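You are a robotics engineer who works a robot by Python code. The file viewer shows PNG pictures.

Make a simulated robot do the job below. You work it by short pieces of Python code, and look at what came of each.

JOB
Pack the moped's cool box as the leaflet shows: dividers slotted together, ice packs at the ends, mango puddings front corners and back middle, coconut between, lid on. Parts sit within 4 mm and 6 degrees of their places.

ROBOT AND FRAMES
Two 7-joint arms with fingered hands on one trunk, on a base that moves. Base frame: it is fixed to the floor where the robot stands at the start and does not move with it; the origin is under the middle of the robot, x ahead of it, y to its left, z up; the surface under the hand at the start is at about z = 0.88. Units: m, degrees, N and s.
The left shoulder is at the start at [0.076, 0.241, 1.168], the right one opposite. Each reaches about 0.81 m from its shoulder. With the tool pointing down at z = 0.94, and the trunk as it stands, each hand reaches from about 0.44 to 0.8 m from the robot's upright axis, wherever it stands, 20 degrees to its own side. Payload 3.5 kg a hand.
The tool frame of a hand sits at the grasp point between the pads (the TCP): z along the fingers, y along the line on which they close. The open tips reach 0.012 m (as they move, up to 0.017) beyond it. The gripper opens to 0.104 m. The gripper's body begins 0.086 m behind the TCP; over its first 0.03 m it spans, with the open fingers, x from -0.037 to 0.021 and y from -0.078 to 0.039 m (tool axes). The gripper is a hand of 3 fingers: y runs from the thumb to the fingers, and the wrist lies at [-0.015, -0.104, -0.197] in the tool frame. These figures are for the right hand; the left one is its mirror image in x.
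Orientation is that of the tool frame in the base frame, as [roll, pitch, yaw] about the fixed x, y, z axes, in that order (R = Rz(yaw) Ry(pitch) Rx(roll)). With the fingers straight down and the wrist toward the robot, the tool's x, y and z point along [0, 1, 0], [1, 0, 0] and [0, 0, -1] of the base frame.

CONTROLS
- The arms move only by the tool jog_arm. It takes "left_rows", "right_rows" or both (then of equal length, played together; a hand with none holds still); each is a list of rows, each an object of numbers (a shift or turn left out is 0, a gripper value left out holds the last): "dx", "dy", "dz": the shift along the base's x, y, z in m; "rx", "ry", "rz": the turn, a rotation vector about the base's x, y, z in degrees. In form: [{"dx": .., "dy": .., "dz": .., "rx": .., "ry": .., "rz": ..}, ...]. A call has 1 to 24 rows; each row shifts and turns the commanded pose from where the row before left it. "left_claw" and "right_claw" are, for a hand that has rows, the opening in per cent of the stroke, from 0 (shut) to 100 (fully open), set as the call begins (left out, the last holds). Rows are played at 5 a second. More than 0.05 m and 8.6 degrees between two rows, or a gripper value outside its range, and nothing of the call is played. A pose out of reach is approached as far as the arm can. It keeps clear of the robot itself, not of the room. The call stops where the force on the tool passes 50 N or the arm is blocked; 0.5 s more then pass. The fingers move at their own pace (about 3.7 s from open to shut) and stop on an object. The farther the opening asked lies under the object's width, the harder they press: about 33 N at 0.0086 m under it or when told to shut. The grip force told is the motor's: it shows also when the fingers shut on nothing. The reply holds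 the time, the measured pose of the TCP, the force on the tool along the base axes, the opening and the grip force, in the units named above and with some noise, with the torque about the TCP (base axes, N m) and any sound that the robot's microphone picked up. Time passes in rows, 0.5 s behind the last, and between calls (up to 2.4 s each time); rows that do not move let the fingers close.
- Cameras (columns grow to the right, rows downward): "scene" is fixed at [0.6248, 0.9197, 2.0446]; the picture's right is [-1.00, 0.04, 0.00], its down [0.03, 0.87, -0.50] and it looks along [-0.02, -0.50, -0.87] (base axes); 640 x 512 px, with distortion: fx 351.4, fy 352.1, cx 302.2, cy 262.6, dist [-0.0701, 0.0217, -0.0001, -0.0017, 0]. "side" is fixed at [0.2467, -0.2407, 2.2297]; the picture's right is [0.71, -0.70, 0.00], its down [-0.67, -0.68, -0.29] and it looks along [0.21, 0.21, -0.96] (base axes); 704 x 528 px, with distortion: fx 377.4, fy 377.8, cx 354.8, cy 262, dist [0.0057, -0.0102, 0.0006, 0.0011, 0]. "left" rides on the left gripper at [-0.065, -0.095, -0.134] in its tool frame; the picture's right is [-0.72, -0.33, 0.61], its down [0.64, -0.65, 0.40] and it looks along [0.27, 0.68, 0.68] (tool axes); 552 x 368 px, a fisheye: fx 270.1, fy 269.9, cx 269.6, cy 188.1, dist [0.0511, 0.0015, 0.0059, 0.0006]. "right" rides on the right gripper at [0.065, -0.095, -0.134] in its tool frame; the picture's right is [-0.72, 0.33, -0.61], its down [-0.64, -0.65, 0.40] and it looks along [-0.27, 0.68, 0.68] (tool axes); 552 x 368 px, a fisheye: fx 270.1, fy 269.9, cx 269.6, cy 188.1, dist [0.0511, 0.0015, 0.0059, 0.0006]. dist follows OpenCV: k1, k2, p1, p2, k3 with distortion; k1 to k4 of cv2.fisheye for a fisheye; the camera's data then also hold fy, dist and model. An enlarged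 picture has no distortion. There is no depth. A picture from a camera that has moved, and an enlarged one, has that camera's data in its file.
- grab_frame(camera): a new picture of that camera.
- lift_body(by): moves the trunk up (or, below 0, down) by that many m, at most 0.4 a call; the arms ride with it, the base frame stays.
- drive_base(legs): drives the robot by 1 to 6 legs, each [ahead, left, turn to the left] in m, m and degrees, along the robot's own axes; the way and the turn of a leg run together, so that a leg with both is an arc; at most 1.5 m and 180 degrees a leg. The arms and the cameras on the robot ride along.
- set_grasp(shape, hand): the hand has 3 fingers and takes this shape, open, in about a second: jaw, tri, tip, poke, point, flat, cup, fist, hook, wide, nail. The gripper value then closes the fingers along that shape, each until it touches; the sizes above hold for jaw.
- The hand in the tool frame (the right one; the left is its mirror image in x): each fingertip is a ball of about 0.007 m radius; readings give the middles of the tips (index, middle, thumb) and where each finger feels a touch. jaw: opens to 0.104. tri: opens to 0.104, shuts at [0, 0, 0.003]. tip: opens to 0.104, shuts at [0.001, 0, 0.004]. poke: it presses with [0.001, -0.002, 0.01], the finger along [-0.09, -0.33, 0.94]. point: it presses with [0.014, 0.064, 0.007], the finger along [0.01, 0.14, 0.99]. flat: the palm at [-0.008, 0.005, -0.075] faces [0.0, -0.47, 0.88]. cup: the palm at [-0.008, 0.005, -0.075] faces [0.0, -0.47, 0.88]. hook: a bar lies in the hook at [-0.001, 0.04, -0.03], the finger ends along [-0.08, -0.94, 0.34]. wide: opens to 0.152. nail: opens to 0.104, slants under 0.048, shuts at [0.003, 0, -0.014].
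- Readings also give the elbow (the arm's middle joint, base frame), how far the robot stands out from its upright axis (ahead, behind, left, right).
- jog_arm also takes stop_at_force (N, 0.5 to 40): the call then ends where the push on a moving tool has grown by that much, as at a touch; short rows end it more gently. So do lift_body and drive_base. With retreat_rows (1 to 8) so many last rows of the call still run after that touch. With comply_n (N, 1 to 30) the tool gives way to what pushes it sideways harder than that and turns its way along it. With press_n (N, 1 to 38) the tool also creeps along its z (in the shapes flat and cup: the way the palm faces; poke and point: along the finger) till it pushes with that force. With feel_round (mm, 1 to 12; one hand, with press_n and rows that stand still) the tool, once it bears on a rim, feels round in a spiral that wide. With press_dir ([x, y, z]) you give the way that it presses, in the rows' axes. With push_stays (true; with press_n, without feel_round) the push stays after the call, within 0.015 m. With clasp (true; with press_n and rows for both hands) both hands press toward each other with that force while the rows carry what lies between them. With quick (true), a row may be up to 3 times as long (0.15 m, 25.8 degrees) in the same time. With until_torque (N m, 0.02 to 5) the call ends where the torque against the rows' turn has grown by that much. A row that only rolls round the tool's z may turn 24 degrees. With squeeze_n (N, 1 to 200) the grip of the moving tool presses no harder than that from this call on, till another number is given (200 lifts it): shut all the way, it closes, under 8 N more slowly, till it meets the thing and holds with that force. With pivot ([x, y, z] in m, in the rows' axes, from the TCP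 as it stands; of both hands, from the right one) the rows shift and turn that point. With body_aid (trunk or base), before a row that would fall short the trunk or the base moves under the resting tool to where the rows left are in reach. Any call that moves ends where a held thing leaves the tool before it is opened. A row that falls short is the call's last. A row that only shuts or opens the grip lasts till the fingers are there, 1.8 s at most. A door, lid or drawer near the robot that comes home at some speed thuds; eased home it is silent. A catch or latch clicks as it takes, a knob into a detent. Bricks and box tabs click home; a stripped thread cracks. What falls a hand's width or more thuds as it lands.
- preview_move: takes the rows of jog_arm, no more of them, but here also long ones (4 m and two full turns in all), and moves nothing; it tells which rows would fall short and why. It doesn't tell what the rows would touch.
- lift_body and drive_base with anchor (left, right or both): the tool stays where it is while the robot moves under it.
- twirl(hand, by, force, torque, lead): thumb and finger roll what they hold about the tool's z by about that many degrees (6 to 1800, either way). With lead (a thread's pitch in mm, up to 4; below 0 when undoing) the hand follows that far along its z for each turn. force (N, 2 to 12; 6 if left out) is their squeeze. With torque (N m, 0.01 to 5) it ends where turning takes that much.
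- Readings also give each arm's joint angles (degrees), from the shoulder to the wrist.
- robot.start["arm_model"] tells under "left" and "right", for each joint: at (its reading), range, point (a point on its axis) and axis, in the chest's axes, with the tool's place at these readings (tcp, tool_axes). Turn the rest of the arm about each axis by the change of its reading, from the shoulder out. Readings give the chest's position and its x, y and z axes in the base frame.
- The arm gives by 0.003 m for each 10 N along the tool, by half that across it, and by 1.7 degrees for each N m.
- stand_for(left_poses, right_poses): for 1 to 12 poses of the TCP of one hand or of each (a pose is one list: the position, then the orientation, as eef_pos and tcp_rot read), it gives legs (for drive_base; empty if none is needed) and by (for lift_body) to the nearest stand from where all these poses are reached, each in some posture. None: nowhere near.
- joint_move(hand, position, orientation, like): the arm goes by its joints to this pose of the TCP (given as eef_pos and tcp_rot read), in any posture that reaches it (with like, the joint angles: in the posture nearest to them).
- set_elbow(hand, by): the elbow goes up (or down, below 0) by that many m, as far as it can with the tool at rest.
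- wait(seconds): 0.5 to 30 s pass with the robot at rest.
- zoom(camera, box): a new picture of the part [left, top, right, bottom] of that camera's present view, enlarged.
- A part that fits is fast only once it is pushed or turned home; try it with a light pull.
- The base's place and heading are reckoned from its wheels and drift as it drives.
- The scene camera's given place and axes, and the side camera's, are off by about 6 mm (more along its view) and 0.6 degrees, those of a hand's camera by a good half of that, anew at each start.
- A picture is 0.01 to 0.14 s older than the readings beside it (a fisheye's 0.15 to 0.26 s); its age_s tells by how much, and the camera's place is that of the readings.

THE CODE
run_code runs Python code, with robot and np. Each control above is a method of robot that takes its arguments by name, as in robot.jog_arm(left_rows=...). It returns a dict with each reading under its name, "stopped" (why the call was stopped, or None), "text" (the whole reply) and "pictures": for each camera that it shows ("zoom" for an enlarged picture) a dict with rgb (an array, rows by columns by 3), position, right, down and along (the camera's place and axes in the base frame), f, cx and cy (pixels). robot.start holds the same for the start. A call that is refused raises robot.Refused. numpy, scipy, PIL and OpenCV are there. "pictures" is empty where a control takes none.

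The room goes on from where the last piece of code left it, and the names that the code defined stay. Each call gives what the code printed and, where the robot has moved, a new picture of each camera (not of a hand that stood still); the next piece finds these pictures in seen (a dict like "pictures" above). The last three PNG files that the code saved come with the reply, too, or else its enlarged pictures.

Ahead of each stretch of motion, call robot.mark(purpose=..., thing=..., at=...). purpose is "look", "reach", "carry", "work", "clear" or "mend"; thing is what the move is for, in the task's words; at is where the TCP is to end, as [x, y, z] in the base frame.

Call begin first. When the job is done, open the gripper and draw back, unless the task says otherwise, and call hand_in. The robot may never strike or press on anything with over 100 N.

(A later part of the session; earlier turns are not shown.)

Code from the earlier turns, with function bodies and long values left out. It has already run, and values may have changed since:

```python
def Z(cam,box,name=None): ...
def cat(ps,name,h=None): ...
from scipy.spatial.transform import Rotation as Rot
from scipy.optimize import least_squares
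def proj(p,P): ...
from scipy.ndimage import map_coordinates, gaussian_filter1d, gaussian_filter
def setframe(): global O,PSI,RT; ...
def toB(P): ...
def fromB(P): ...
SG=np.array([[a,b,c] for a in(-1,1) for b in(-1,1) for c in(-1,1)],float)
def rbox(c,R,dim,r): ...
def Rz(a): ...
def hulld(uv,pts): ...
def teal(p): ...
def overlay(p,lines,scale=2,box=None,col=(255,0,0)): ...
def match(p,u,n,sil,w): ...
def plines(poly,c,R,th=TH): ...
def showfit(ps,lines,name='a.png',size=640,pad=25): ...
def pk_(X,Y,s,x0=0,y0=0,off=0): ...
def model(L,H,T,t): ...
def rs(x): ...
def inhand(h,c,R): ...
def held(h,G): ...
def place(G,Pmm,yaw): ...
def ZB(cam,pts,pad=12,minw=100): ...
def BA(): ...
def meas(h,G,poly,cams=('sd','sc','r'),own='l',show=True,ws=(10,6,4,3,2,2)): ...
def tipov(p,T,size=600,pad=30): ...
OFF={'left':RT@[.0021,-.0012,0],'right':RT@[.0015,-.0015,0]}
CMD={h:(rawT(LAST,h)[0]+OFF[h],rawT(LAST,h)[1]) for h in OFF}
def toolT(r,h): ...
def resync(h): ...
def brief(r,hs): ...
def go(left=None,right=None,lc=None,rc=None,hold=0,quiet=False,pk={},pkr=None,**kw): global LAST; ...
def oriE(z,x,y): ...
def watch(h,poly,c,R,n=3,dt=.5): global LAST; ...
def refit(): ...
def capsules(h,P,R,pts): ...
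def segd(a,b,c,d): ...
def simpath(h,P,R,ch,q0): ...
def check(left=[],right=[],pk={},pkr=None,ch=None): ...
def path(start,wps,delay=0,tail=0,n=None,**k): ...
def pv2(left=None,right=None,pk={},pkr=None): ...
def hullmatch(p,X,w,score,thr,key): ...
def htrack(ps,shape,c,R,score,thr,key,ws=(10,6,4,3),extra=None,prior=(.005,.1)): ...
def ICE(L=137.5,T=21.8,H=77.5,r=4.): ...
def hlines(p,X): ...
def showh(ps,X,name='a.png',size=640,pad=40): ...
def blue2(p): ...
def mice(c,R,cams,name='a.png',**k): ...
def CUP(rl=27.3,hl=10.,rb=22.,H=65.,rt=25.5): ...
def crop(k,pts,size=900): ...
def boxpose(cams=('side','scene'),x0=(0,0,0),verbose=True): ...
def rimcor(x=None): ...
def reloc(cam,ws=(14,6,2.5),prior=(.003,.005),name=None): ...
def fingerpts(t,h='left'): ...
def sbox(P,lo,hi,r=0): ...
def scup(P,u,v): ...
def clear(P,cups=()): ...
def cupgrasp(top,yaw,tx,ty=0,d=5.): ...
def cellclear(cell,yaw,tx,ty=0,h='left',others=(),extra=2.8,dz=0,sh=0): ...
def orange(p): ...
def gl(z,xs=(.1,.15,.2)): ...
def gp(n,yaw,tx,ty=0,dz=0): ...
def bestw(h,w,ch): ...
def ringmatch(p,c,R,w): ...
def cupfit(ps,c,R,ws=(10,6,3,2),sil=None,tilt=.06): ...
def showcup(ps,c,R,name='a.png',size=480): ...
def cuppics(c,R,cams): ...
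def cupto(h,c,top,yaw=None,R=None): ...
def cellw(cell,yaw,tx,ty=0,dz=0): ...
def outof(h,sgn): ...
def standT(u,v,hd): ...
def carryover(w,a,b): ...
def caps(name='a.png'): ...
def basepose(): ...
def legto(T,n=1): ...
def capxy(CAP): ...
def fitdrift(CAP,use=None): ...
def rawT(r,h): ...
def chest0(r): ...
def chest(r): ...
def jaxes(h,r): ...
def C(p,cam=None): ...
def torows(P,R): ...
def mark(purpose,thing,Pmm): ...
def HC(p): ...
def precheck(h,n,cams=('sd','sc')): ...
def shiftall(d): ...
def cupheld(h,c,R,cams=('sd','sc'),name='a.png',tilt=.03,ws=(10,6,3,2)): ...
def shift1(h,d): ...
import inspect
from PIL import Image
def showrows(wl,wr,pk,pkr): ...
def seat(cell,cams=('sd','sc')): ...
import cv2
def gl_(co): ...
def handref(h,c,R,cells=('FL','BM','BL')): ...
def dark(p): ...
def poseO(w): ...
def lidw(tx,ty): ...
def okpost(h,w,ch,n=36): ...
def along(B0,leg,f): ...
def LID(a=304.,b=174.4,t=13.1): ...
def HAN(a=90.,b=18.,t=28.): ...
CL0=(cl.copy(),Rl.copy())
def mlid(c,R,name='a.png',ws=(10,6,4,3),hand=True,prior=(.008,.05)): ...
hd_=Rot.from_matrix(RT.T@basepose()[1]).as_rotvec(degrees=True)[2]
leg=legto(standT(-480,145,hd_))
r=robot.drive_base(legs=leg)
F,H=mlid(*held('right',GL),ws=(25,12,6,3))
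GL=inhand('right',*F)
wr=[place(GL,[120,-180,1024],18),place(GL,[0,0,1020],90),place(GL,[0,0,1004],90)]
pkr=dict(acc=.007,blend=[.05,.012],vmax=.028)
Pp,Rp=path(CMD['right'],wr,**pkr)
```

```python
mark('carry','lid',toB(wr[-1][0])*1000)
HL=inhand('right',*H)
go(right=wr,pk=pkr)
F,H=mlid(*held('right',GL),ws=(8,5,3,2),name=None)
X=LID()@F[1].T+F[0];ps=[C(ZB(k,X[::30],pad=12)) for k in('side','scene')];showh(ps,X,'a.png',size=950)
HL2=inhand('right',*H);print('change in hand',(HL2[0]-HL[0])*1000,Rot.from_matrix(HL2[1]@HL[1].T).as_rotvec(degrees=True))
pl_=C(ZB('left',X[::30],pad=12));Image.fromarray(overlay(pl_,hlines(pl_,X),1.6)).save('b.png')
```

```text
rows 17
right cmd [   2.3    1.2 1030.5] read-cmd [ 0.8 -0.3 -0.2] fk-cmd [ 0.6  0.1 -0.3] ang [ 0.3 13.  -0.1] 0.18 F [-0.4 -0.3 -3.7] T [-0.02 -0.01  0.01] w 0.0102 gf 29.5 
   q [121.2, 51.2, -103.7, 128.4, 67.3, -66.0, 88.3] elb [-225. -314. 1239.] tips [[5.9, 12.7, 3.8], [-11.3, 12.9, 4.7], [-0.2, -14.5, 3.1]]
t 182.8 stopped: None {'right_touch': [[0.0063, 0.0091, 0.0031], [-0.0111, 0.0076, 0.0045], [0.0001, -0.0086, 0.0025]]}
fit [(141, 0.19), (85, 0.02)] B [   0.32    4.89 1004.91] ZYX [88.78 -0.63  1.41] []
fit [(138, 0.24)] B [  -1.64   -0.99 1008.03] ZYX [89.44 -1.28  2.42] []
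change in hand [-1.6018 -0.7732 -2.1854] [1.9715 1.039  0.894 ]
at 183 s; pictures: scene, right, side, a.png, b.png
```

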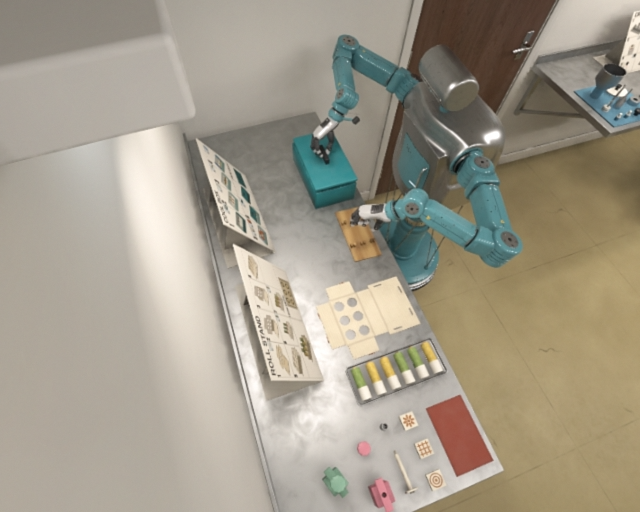

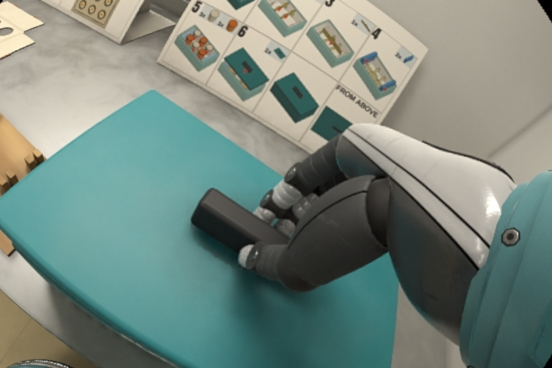

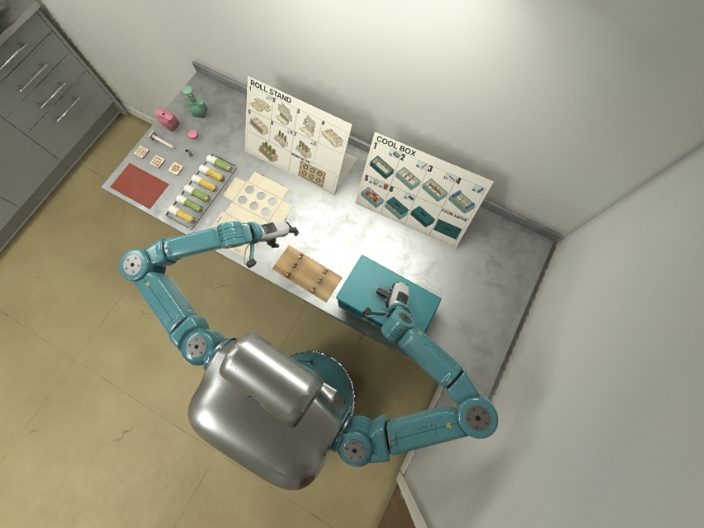

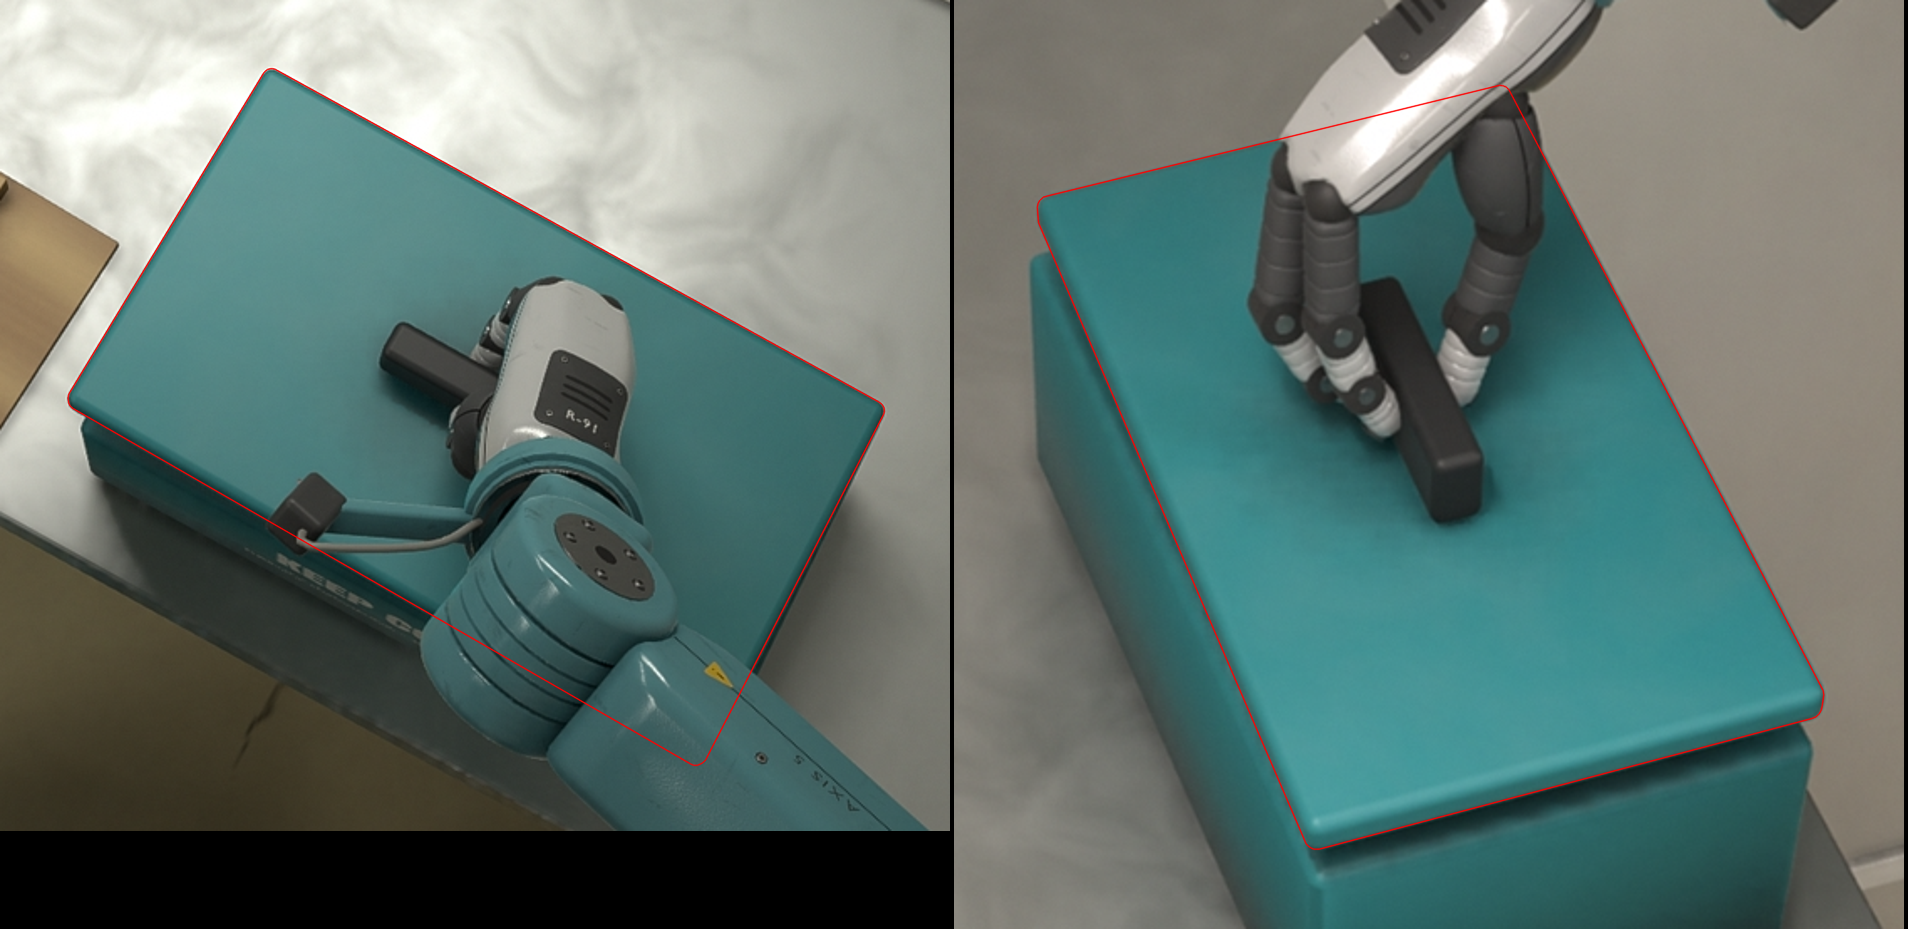

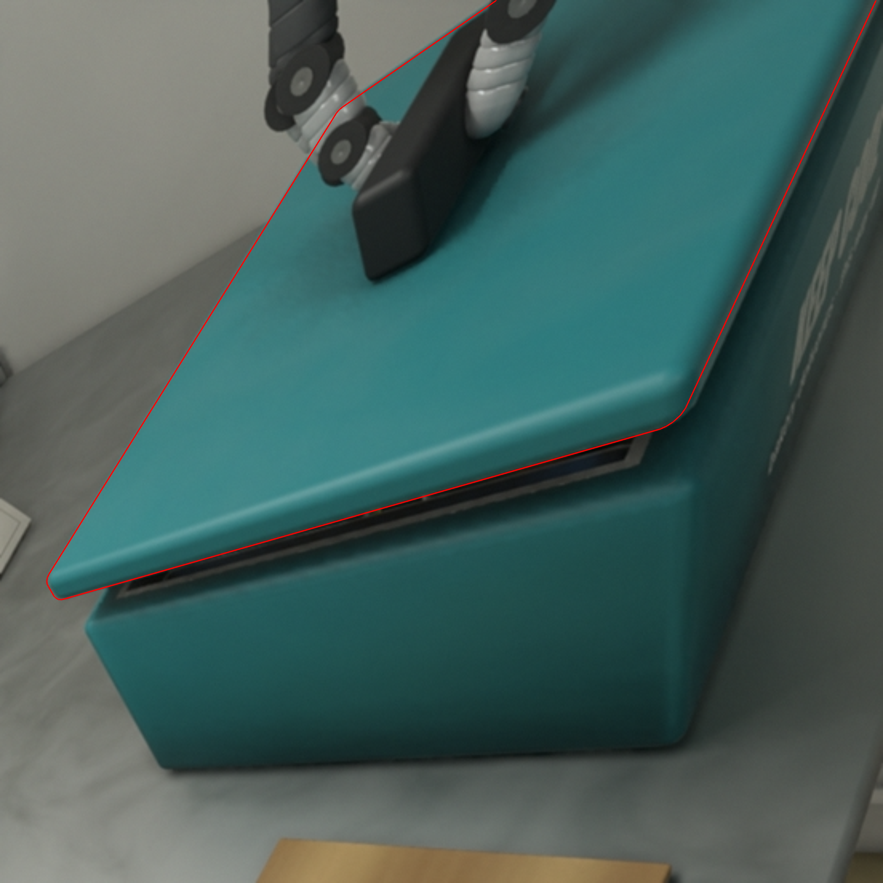

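```python
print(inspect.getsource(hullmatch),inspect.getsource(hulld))
BOXH=rbox(fromB([0,0,.9306]),RT,[.175,.304,.1012],.004)
HOFF=np.array([0,0,.0203])
def lidfit(ps,c,R,ws=(10,6,4,3),handle=True,show='a.png',prior=(.01,.05),gapw=.5):
    for w in ws:
        M=[];M2=[];M3=[]
        for p in ps:
            X=LID()@R.T+c;m=hullmatch(p,X,w,teal,.35,'TL');bx=proj(p,BOXH)
            M.append(m[hulld(bx,m)>2.5] if len(m) else m)
            M2.append(hullmatch(p,(HAN()+HOFF)@R.T+c,w,lambda p:-teal(p),-.42,'HN') if handle else np.zeros((0,2)))
            uv=proj(p,X);hv=cv2.convexHull(uv.astype(np.float32))[:,0];g=gaussian_filter(p['rgb'][...,1].astype(float),.8);o=[]
            for a,b in zip(hv,np.roll(hv,-1,0)):
                Ln=np.linalg.norm(b-a)
                if Ln<40: continue
                t=(b-a)/Ln;nn=np.array([-t[1],t[0]]);nn*=np.sign(nn@(a-hv.mean(0)))
                for q in np.linspace(a,b,int(Ln/8)):
                    if not(w<q[0]<g.shape[1]-w and w<q[1]<g.shape[0]-w) or hulld(bx,q[None])[0]>-4: continue
                    s=np.arange(-w,w+.01,.25);v=map_coordinates(g,(q+s[:,None]*nn).T[::-1],order=1);d=-np.gradient(gaussian_filter(v,2),.25);i=d.argmax()
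                    if d[i]>6 and 1<i<len(s)-2: o.append(q+s[i]*nn)
            M3.append(np.array(o).reshape(-1,2))
        def rs(x):
            R2=Rot.from_rotvec(x[3:6]/100).as_matrix()@R;c2=c+x[:3]/1000;X=LID()@R2.T+c2;Y=(HAN()+HOFF)@R2.T+c2
            return [hulld(proj(p,X),m) for p,m in zip(ps,M) if len(m)]+[.3*hulld(proj(p,Y),m) for p,m in zip(ps,M2) if len(m)]+[gapw*hulld(proj(p,X),m) for p,m in zip(ps,M3) if len(m)]
        o=least_squares(lambda x:np.concatenate(rs(x)+[x[:3]/1000/prior[0],x[3:]/100/prior[1]]),np.zeros(6),loss='cauchy',f_scale=max(.6,w/4));e=rs(o.x)
        c=c+o.x[:3]/1000;R=Rot.from_rotvec(o.x[3:6]/100).as_matrix()@R
    print('lid',[(len(a),float(np.median(a).round(2))) for a in e],'B',(toB(c)*1000).round(2),'ZYX',Rot.from_matrix(RT.T@R).as_euler('ZYX',degrees=True).round(2))
    if show:
        ims=[]
        for i,p in enumerate(ps):
            s=900/p['rgb'].shape[1];im=cv2.resize(p['rgb'],None,fx=s,fy=s)
            for m,col in((M[i],(255,0,0)),(M2[i],(255,255,0)),(M3[i],(255,0,255))):
                for q in m: cv2.circle(im,tuple(int(round(a)) for a in (q+.5)*s-.5),1,col,-1)
            ims.append(im)
        cat(ims,show)
    return c,R
F=lidfit(ps,*F);lidfit(ps,*F,handle=False,show=None);lidfit(ps,*F,gapw=.01,show=None)
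ph=HC(dict(Z('right',[0,60,360,368]),cam='right'));H=lidfit([ph],*held('right',HL),ws=(8,5,3),show='b.png',handle=False)
HL2=inhand('right',*H);print('change in hand',(HL2[0]-HL[0])*1000,Rot.from_matrix(HL2[1]@HL[1].T).as_rotvec(degrees=True))
```

```text
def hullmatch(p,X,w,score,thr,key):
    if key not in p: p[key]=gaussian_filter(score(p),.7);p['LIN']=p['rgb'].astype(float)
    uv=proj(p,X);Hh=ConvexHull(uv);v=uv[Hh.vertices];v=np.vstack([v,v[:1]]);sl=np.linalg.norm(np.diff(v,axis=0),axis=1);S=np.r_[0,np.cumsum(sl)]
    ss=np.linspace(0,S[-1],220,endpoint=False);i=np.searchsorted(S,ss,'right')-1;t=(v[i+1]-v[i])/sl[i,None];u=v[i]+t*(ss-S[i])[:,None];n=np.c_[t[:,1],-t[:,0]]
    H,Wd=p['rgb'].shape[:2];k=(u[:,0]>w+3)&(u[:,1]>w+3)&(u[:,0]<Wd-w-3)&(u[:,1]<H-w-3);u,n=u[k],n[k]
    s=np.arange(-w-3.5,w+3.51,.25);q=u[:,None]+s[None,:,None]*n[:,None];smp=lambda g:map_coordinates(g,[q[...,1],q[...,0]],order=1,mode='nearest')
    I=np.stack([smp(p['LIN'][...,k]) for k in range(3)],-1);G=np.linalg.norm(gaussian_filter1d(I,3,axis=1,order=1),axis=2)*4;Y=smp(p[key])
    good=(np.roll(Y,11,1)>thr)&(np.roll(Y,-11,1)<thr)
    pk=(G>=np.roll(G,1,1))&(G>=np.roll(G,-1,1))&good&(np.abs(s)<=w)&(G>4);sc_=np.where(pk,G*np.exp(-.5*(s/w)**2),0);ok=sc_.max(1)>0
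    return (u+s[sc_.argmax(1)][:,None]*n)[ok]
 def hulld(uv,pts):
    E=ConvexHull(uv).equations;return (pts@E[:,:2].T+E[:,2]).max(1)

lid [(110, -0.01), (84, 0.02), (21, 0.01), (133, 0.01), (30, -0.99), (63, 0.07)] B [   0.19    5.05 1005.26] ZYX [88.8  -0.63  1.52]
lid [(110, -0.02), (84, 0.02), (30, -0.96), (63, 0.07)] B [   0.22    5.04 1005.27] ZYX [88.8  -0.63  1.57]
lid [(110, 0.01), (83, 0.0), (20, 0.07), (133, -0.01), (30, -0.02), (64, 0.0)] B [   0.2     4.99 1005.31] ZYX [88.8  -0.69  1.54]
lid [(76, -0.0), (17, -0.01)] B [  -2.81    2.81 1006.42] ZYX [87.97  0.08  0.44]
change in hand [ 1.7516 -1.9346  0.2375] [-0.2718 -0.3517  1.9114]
at 183 s; pictures: a.png, b.png
```

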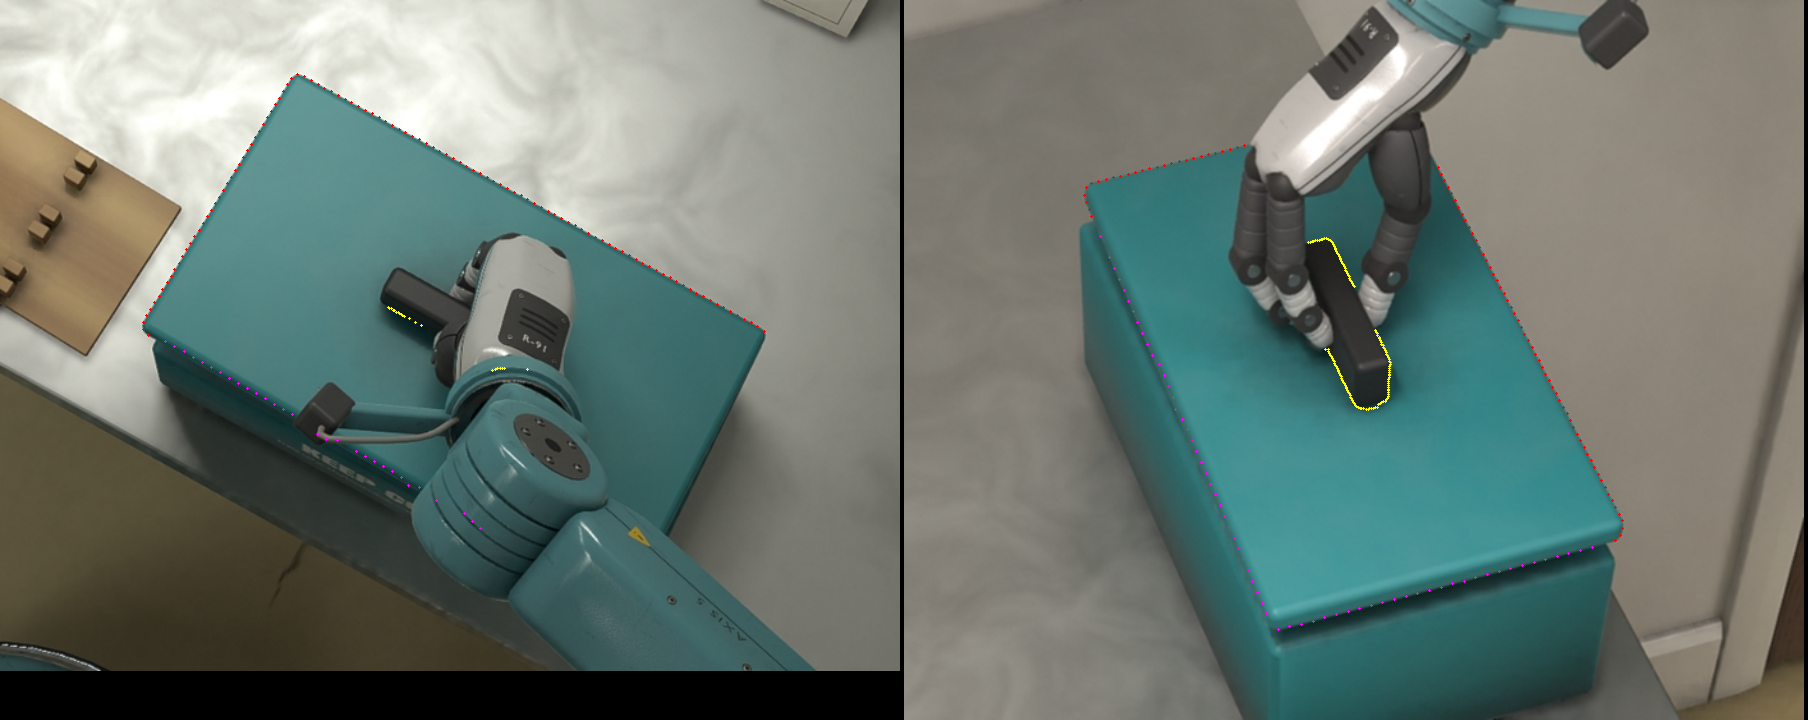

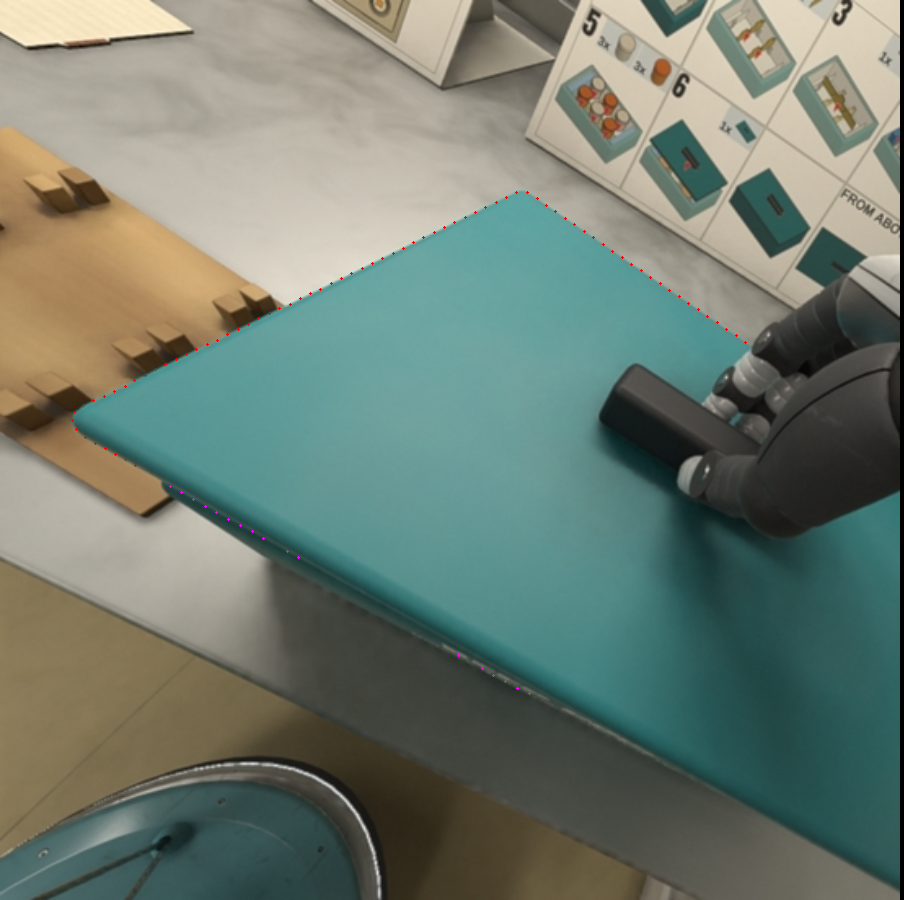

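```python
pl_=HC(ZB('left',(LID()@F[1].T+F[0])[::30],pad=12))
Fl=lidfit([pl_],*F,ws=(10,6,4,3),show='b.png',prior=(.005,.02))
K_=rimcor();Image.fromarray(overlay(pl_,list(hlines(pl_,BOXH))+[np.vstack([K_,K_[:1]])]+list(hlines(pl_,LID()@F[1].T+F[0])),1.8)).save('a.png')
```

```text
lid [(49, 0.02), (65, 0.15), (79, 0.01)] B [  -4.21    8.9  1006.56] ZYX [88.67 -0.79  1.37]
at 183 s; pictures: b.png, a.png
```

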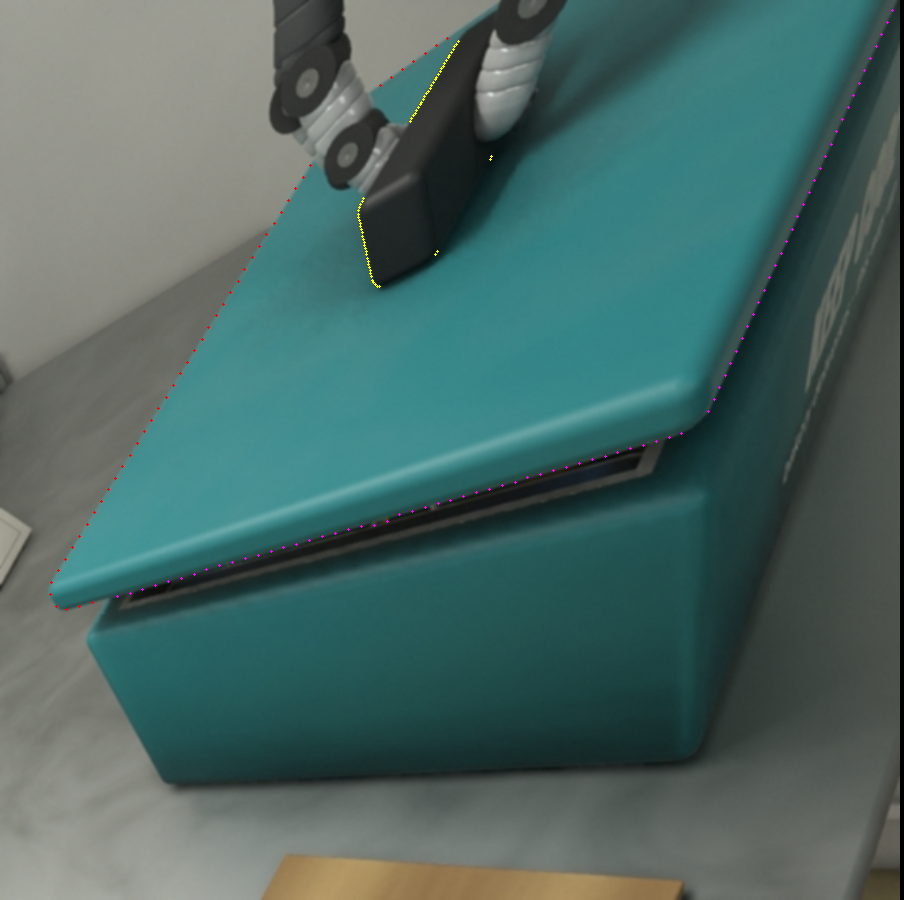

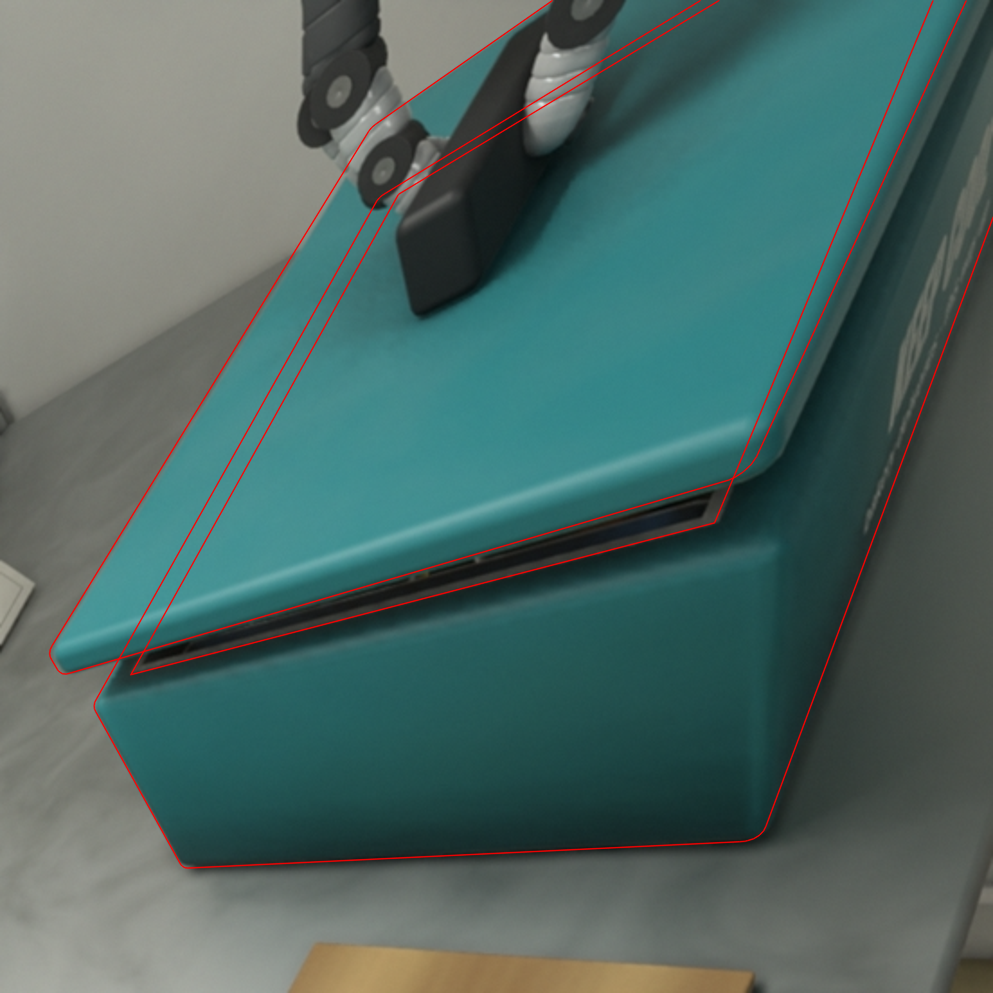

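```python
def lidpics(c,R): X=LID()@R.T+c;return [C(ZB(k,np.vstack([X[::30],BOXH[::30]]),pad=8)) for k in('side','scene')]
ps=lidpics(*F);F=lidfit(ps,*F,show=None)
def boxh(ps,Fx,ws=(8,5,3),dim=False):
    x=np.zeros(6)
    mk=lambda x:rbox(fromB(np.r_[x[:2],930.6+x[2]]/1000),RT@Rz(x[3]/3),[.175+x[4]/1000,.304+x[5]/1000,.1012],.004)
    for w in ws:
        M=[]
        for p in ps:
            m=hullmatch(p,mk(x),w,teal,.35,'TL');M.append(m[hulld(proj(p,LID()@Fx[1].T+Fx[0]),m)>3])
        o=least_squares(lambda x:np.concatenate([hulld(proj(p,mk(x)),m) for p,m in zip(ps,M)]+[x/[3,3,.2 if len(ps)>1 else 3,1,3 if dim else .01,3 if dim else .01]]),x,loss='cauchy',f_scale=.7);x=o.x
    print('box',[len(m) for m in M],x.round(2),np.median(np.abs(o.fun)).round(2));return mk(x)
Bx=boxh(ps,F,dim=True);Bx=boxh(ps,F)
cat([overlay(p,list(hlines(p,BOXH))+list(hlines(p,LID()@F[1].T+F[0])),1.4) for p in ps],'a.png')
Bl=boxh([pl_],Fl)
Image.fromarray(overlay(pl_,list(hlines(pl_,Bl))+list(hlines(pl_,LID()@Fl[1].T+Fl[0])),1.8)).save('b.png')
```

```text
lid [(111, 0.01), (83, 0.01), (16, 0.07), (133, -0.0), (30, -1.12), (56, 0.01)] B [   0.22    4.98 1005.26] ZYX [88.79 -0.63  1.47]
box [17, 56] [-0.38 -0.91  0.02  0.28 -0.26 -1.42] 0.23
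box [19, 56] [ 0.16 -0.09  1.99 -0.49 -0.   -0.  ] 0.24
box [46] [-2.27  1.84  3.63 -1.12  0.    0.  ] 0.03
at 183 s; pictures: a.png, b.png
```

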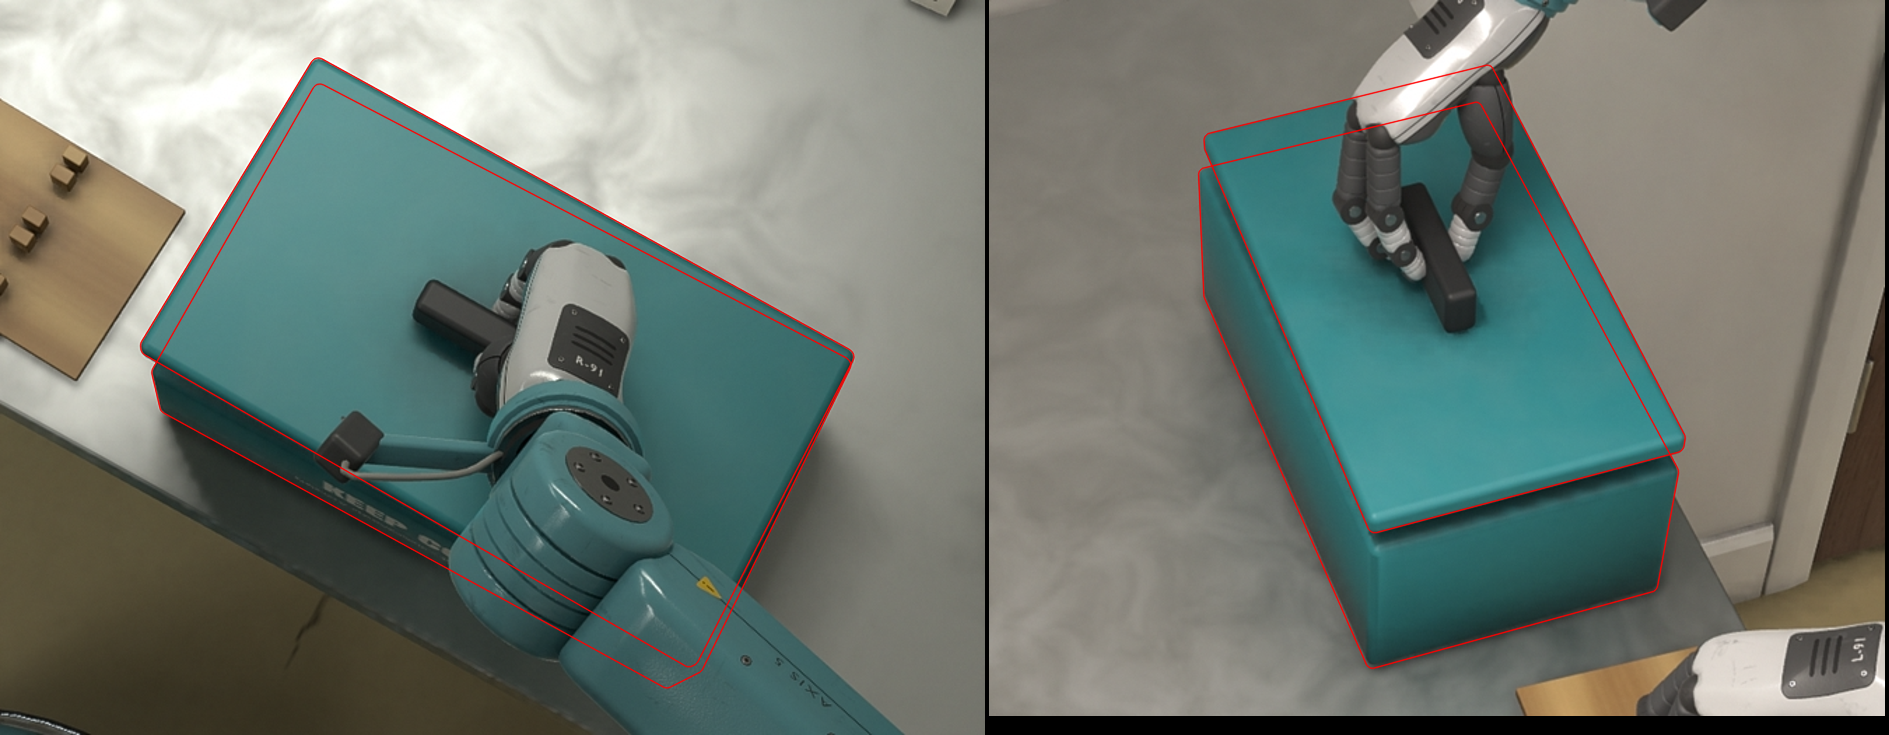

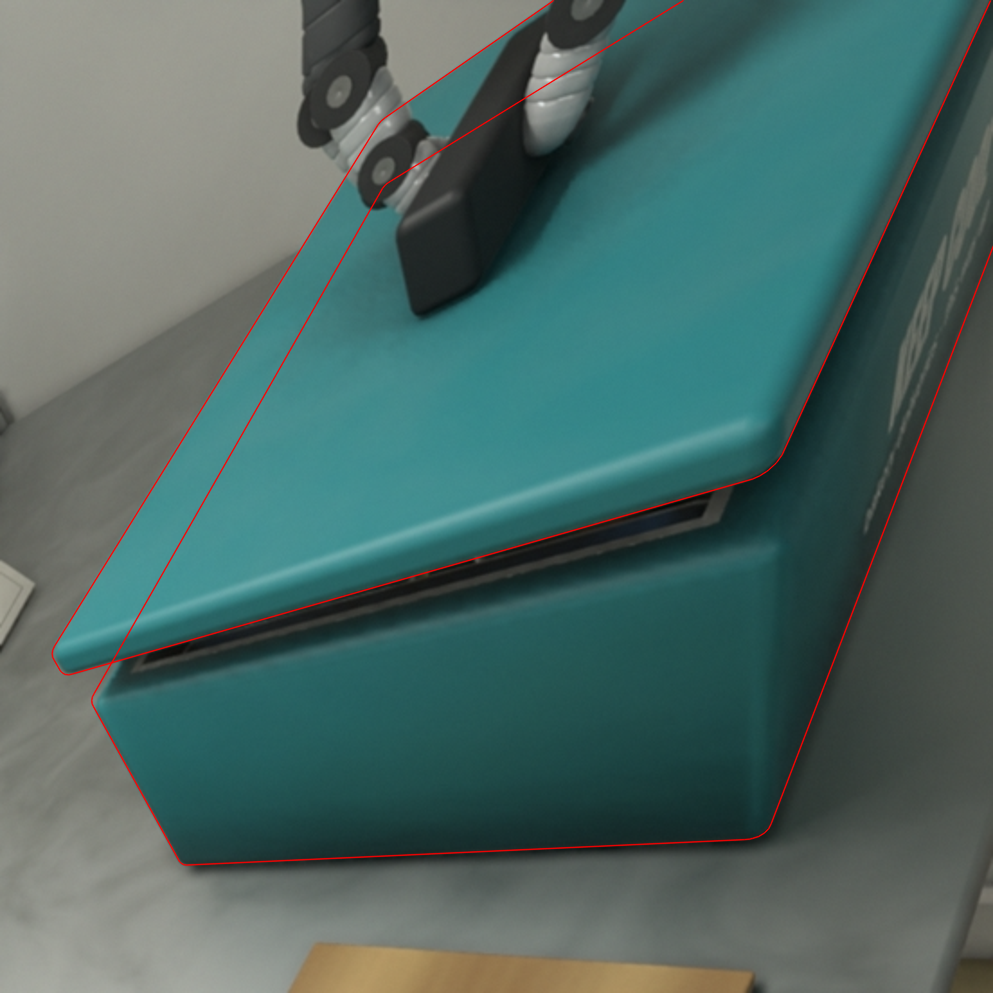

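```python
def corners(Fx,name='a.png',cs=((-1,1),(1,1),(1,-1))):
    X=LID()@Fx[1].T+Fx[0];rows=[]
    for cam in('side','scene'):
        row=[]
        for a,b in cs:
            P_=fromB([a*.083,b*.148,toB(Fx[0])[2]-.005]);p=C(ZB(cam,P_[None],pad=20,minw=100));u=proj(p,P_)[0];bx=[int(u[0]-60),int(u[1]-60),int(u[0]+60),int(u[1]+60)]
            row.append(overlay(p,list(hlines(p,X))+list(hlines(p,BOXH)),4.5,bx))
        rows.append(np.hstack(row))
    Image.fromarray(np.vstack(rows)).save(name)
corners(F)
print(toB(pl_['position']),toB(C(ZB('left',F[0][None]))['position']))
```

```text
[-0.1259  0.3978  1.17  ] [-0.1245  0.3955  1.1685]
at 183 s; pictures: a.png
```

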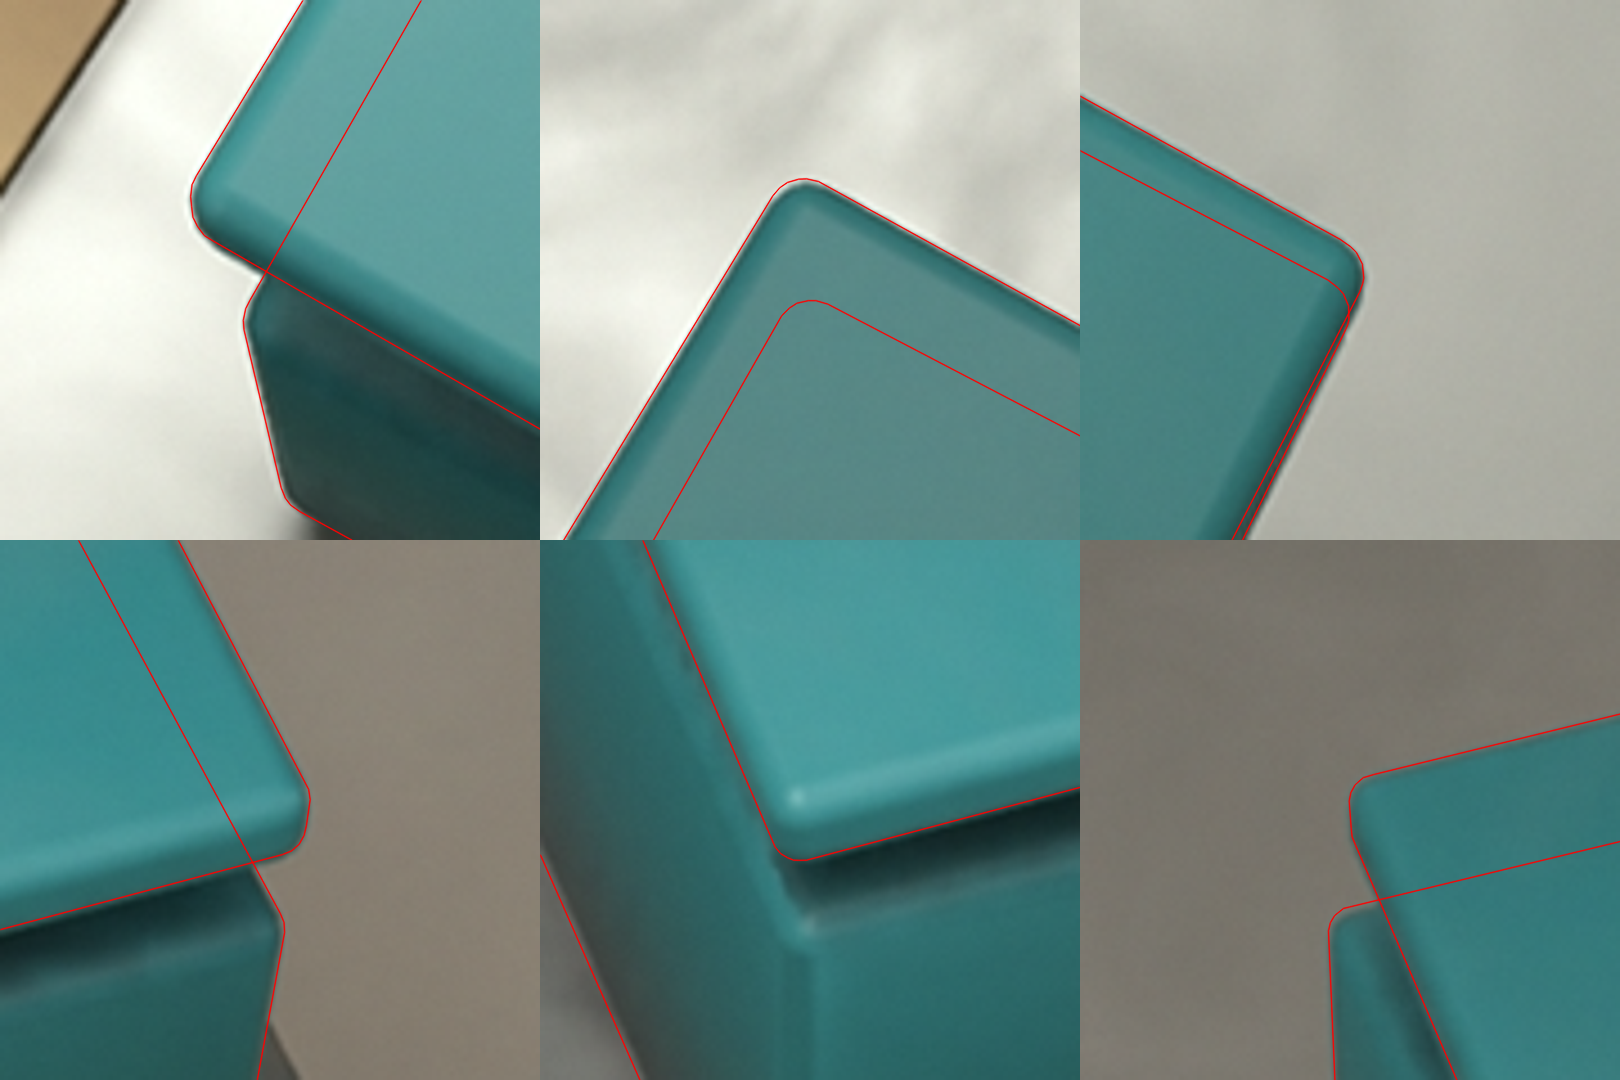

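```python
GL=inhand('right',F[0]+RT@[-.0002,-.0001,0],F[1])
mark('carry','lid',toB(place(GL,[0,0,987.8],90)[0])*1000)
go(right=[place(GL,[0,0,999],90)],pk=dict(acc=.002))
F=lidfit(lidpics(*held('right',GL)),*held('right',GL),ws=(6,4,3),show=None);corners(F)
```

```text
rows 3
right cmd [   1.7   -3.4 1024.3] read-cmd [ 0.8  0.1 -0.6] fk-cmd [ 0.2 -0.1 -2.1] ang [ 2.  12.3 -1.8] 0.09 F [ 0.9 -0.3 -3.3] T [-0.04  0.01  0.02] w 0.0103 gf 30.0 
   q [120.1, 52.6, -104.4, 129.9, 64.1, -65.1, 87.7] elb [-228. -322. 1234.] tips [[5.9, 12.7, 3.8], [-11.3, 12.9, 4.7], [0.9, -14.1, 1.9]]
t 183.9 stopped: None {'right_touch': [[0.0061, 0.0088, 0.0042], [-0.0107, 0.0086, 0.0041], [0.0, -0.0086, 0.0028]]}
lid [(140, 0.03), (83, -0.01), (18, 0.1), (130, -0.04), (32, -0.97), (55, -1.05)] B [  0.29  -0.14 997.85] ZYX [90.9  -0.27  0.06]
at 184 s; pictures: scene, right, side, a.png
```

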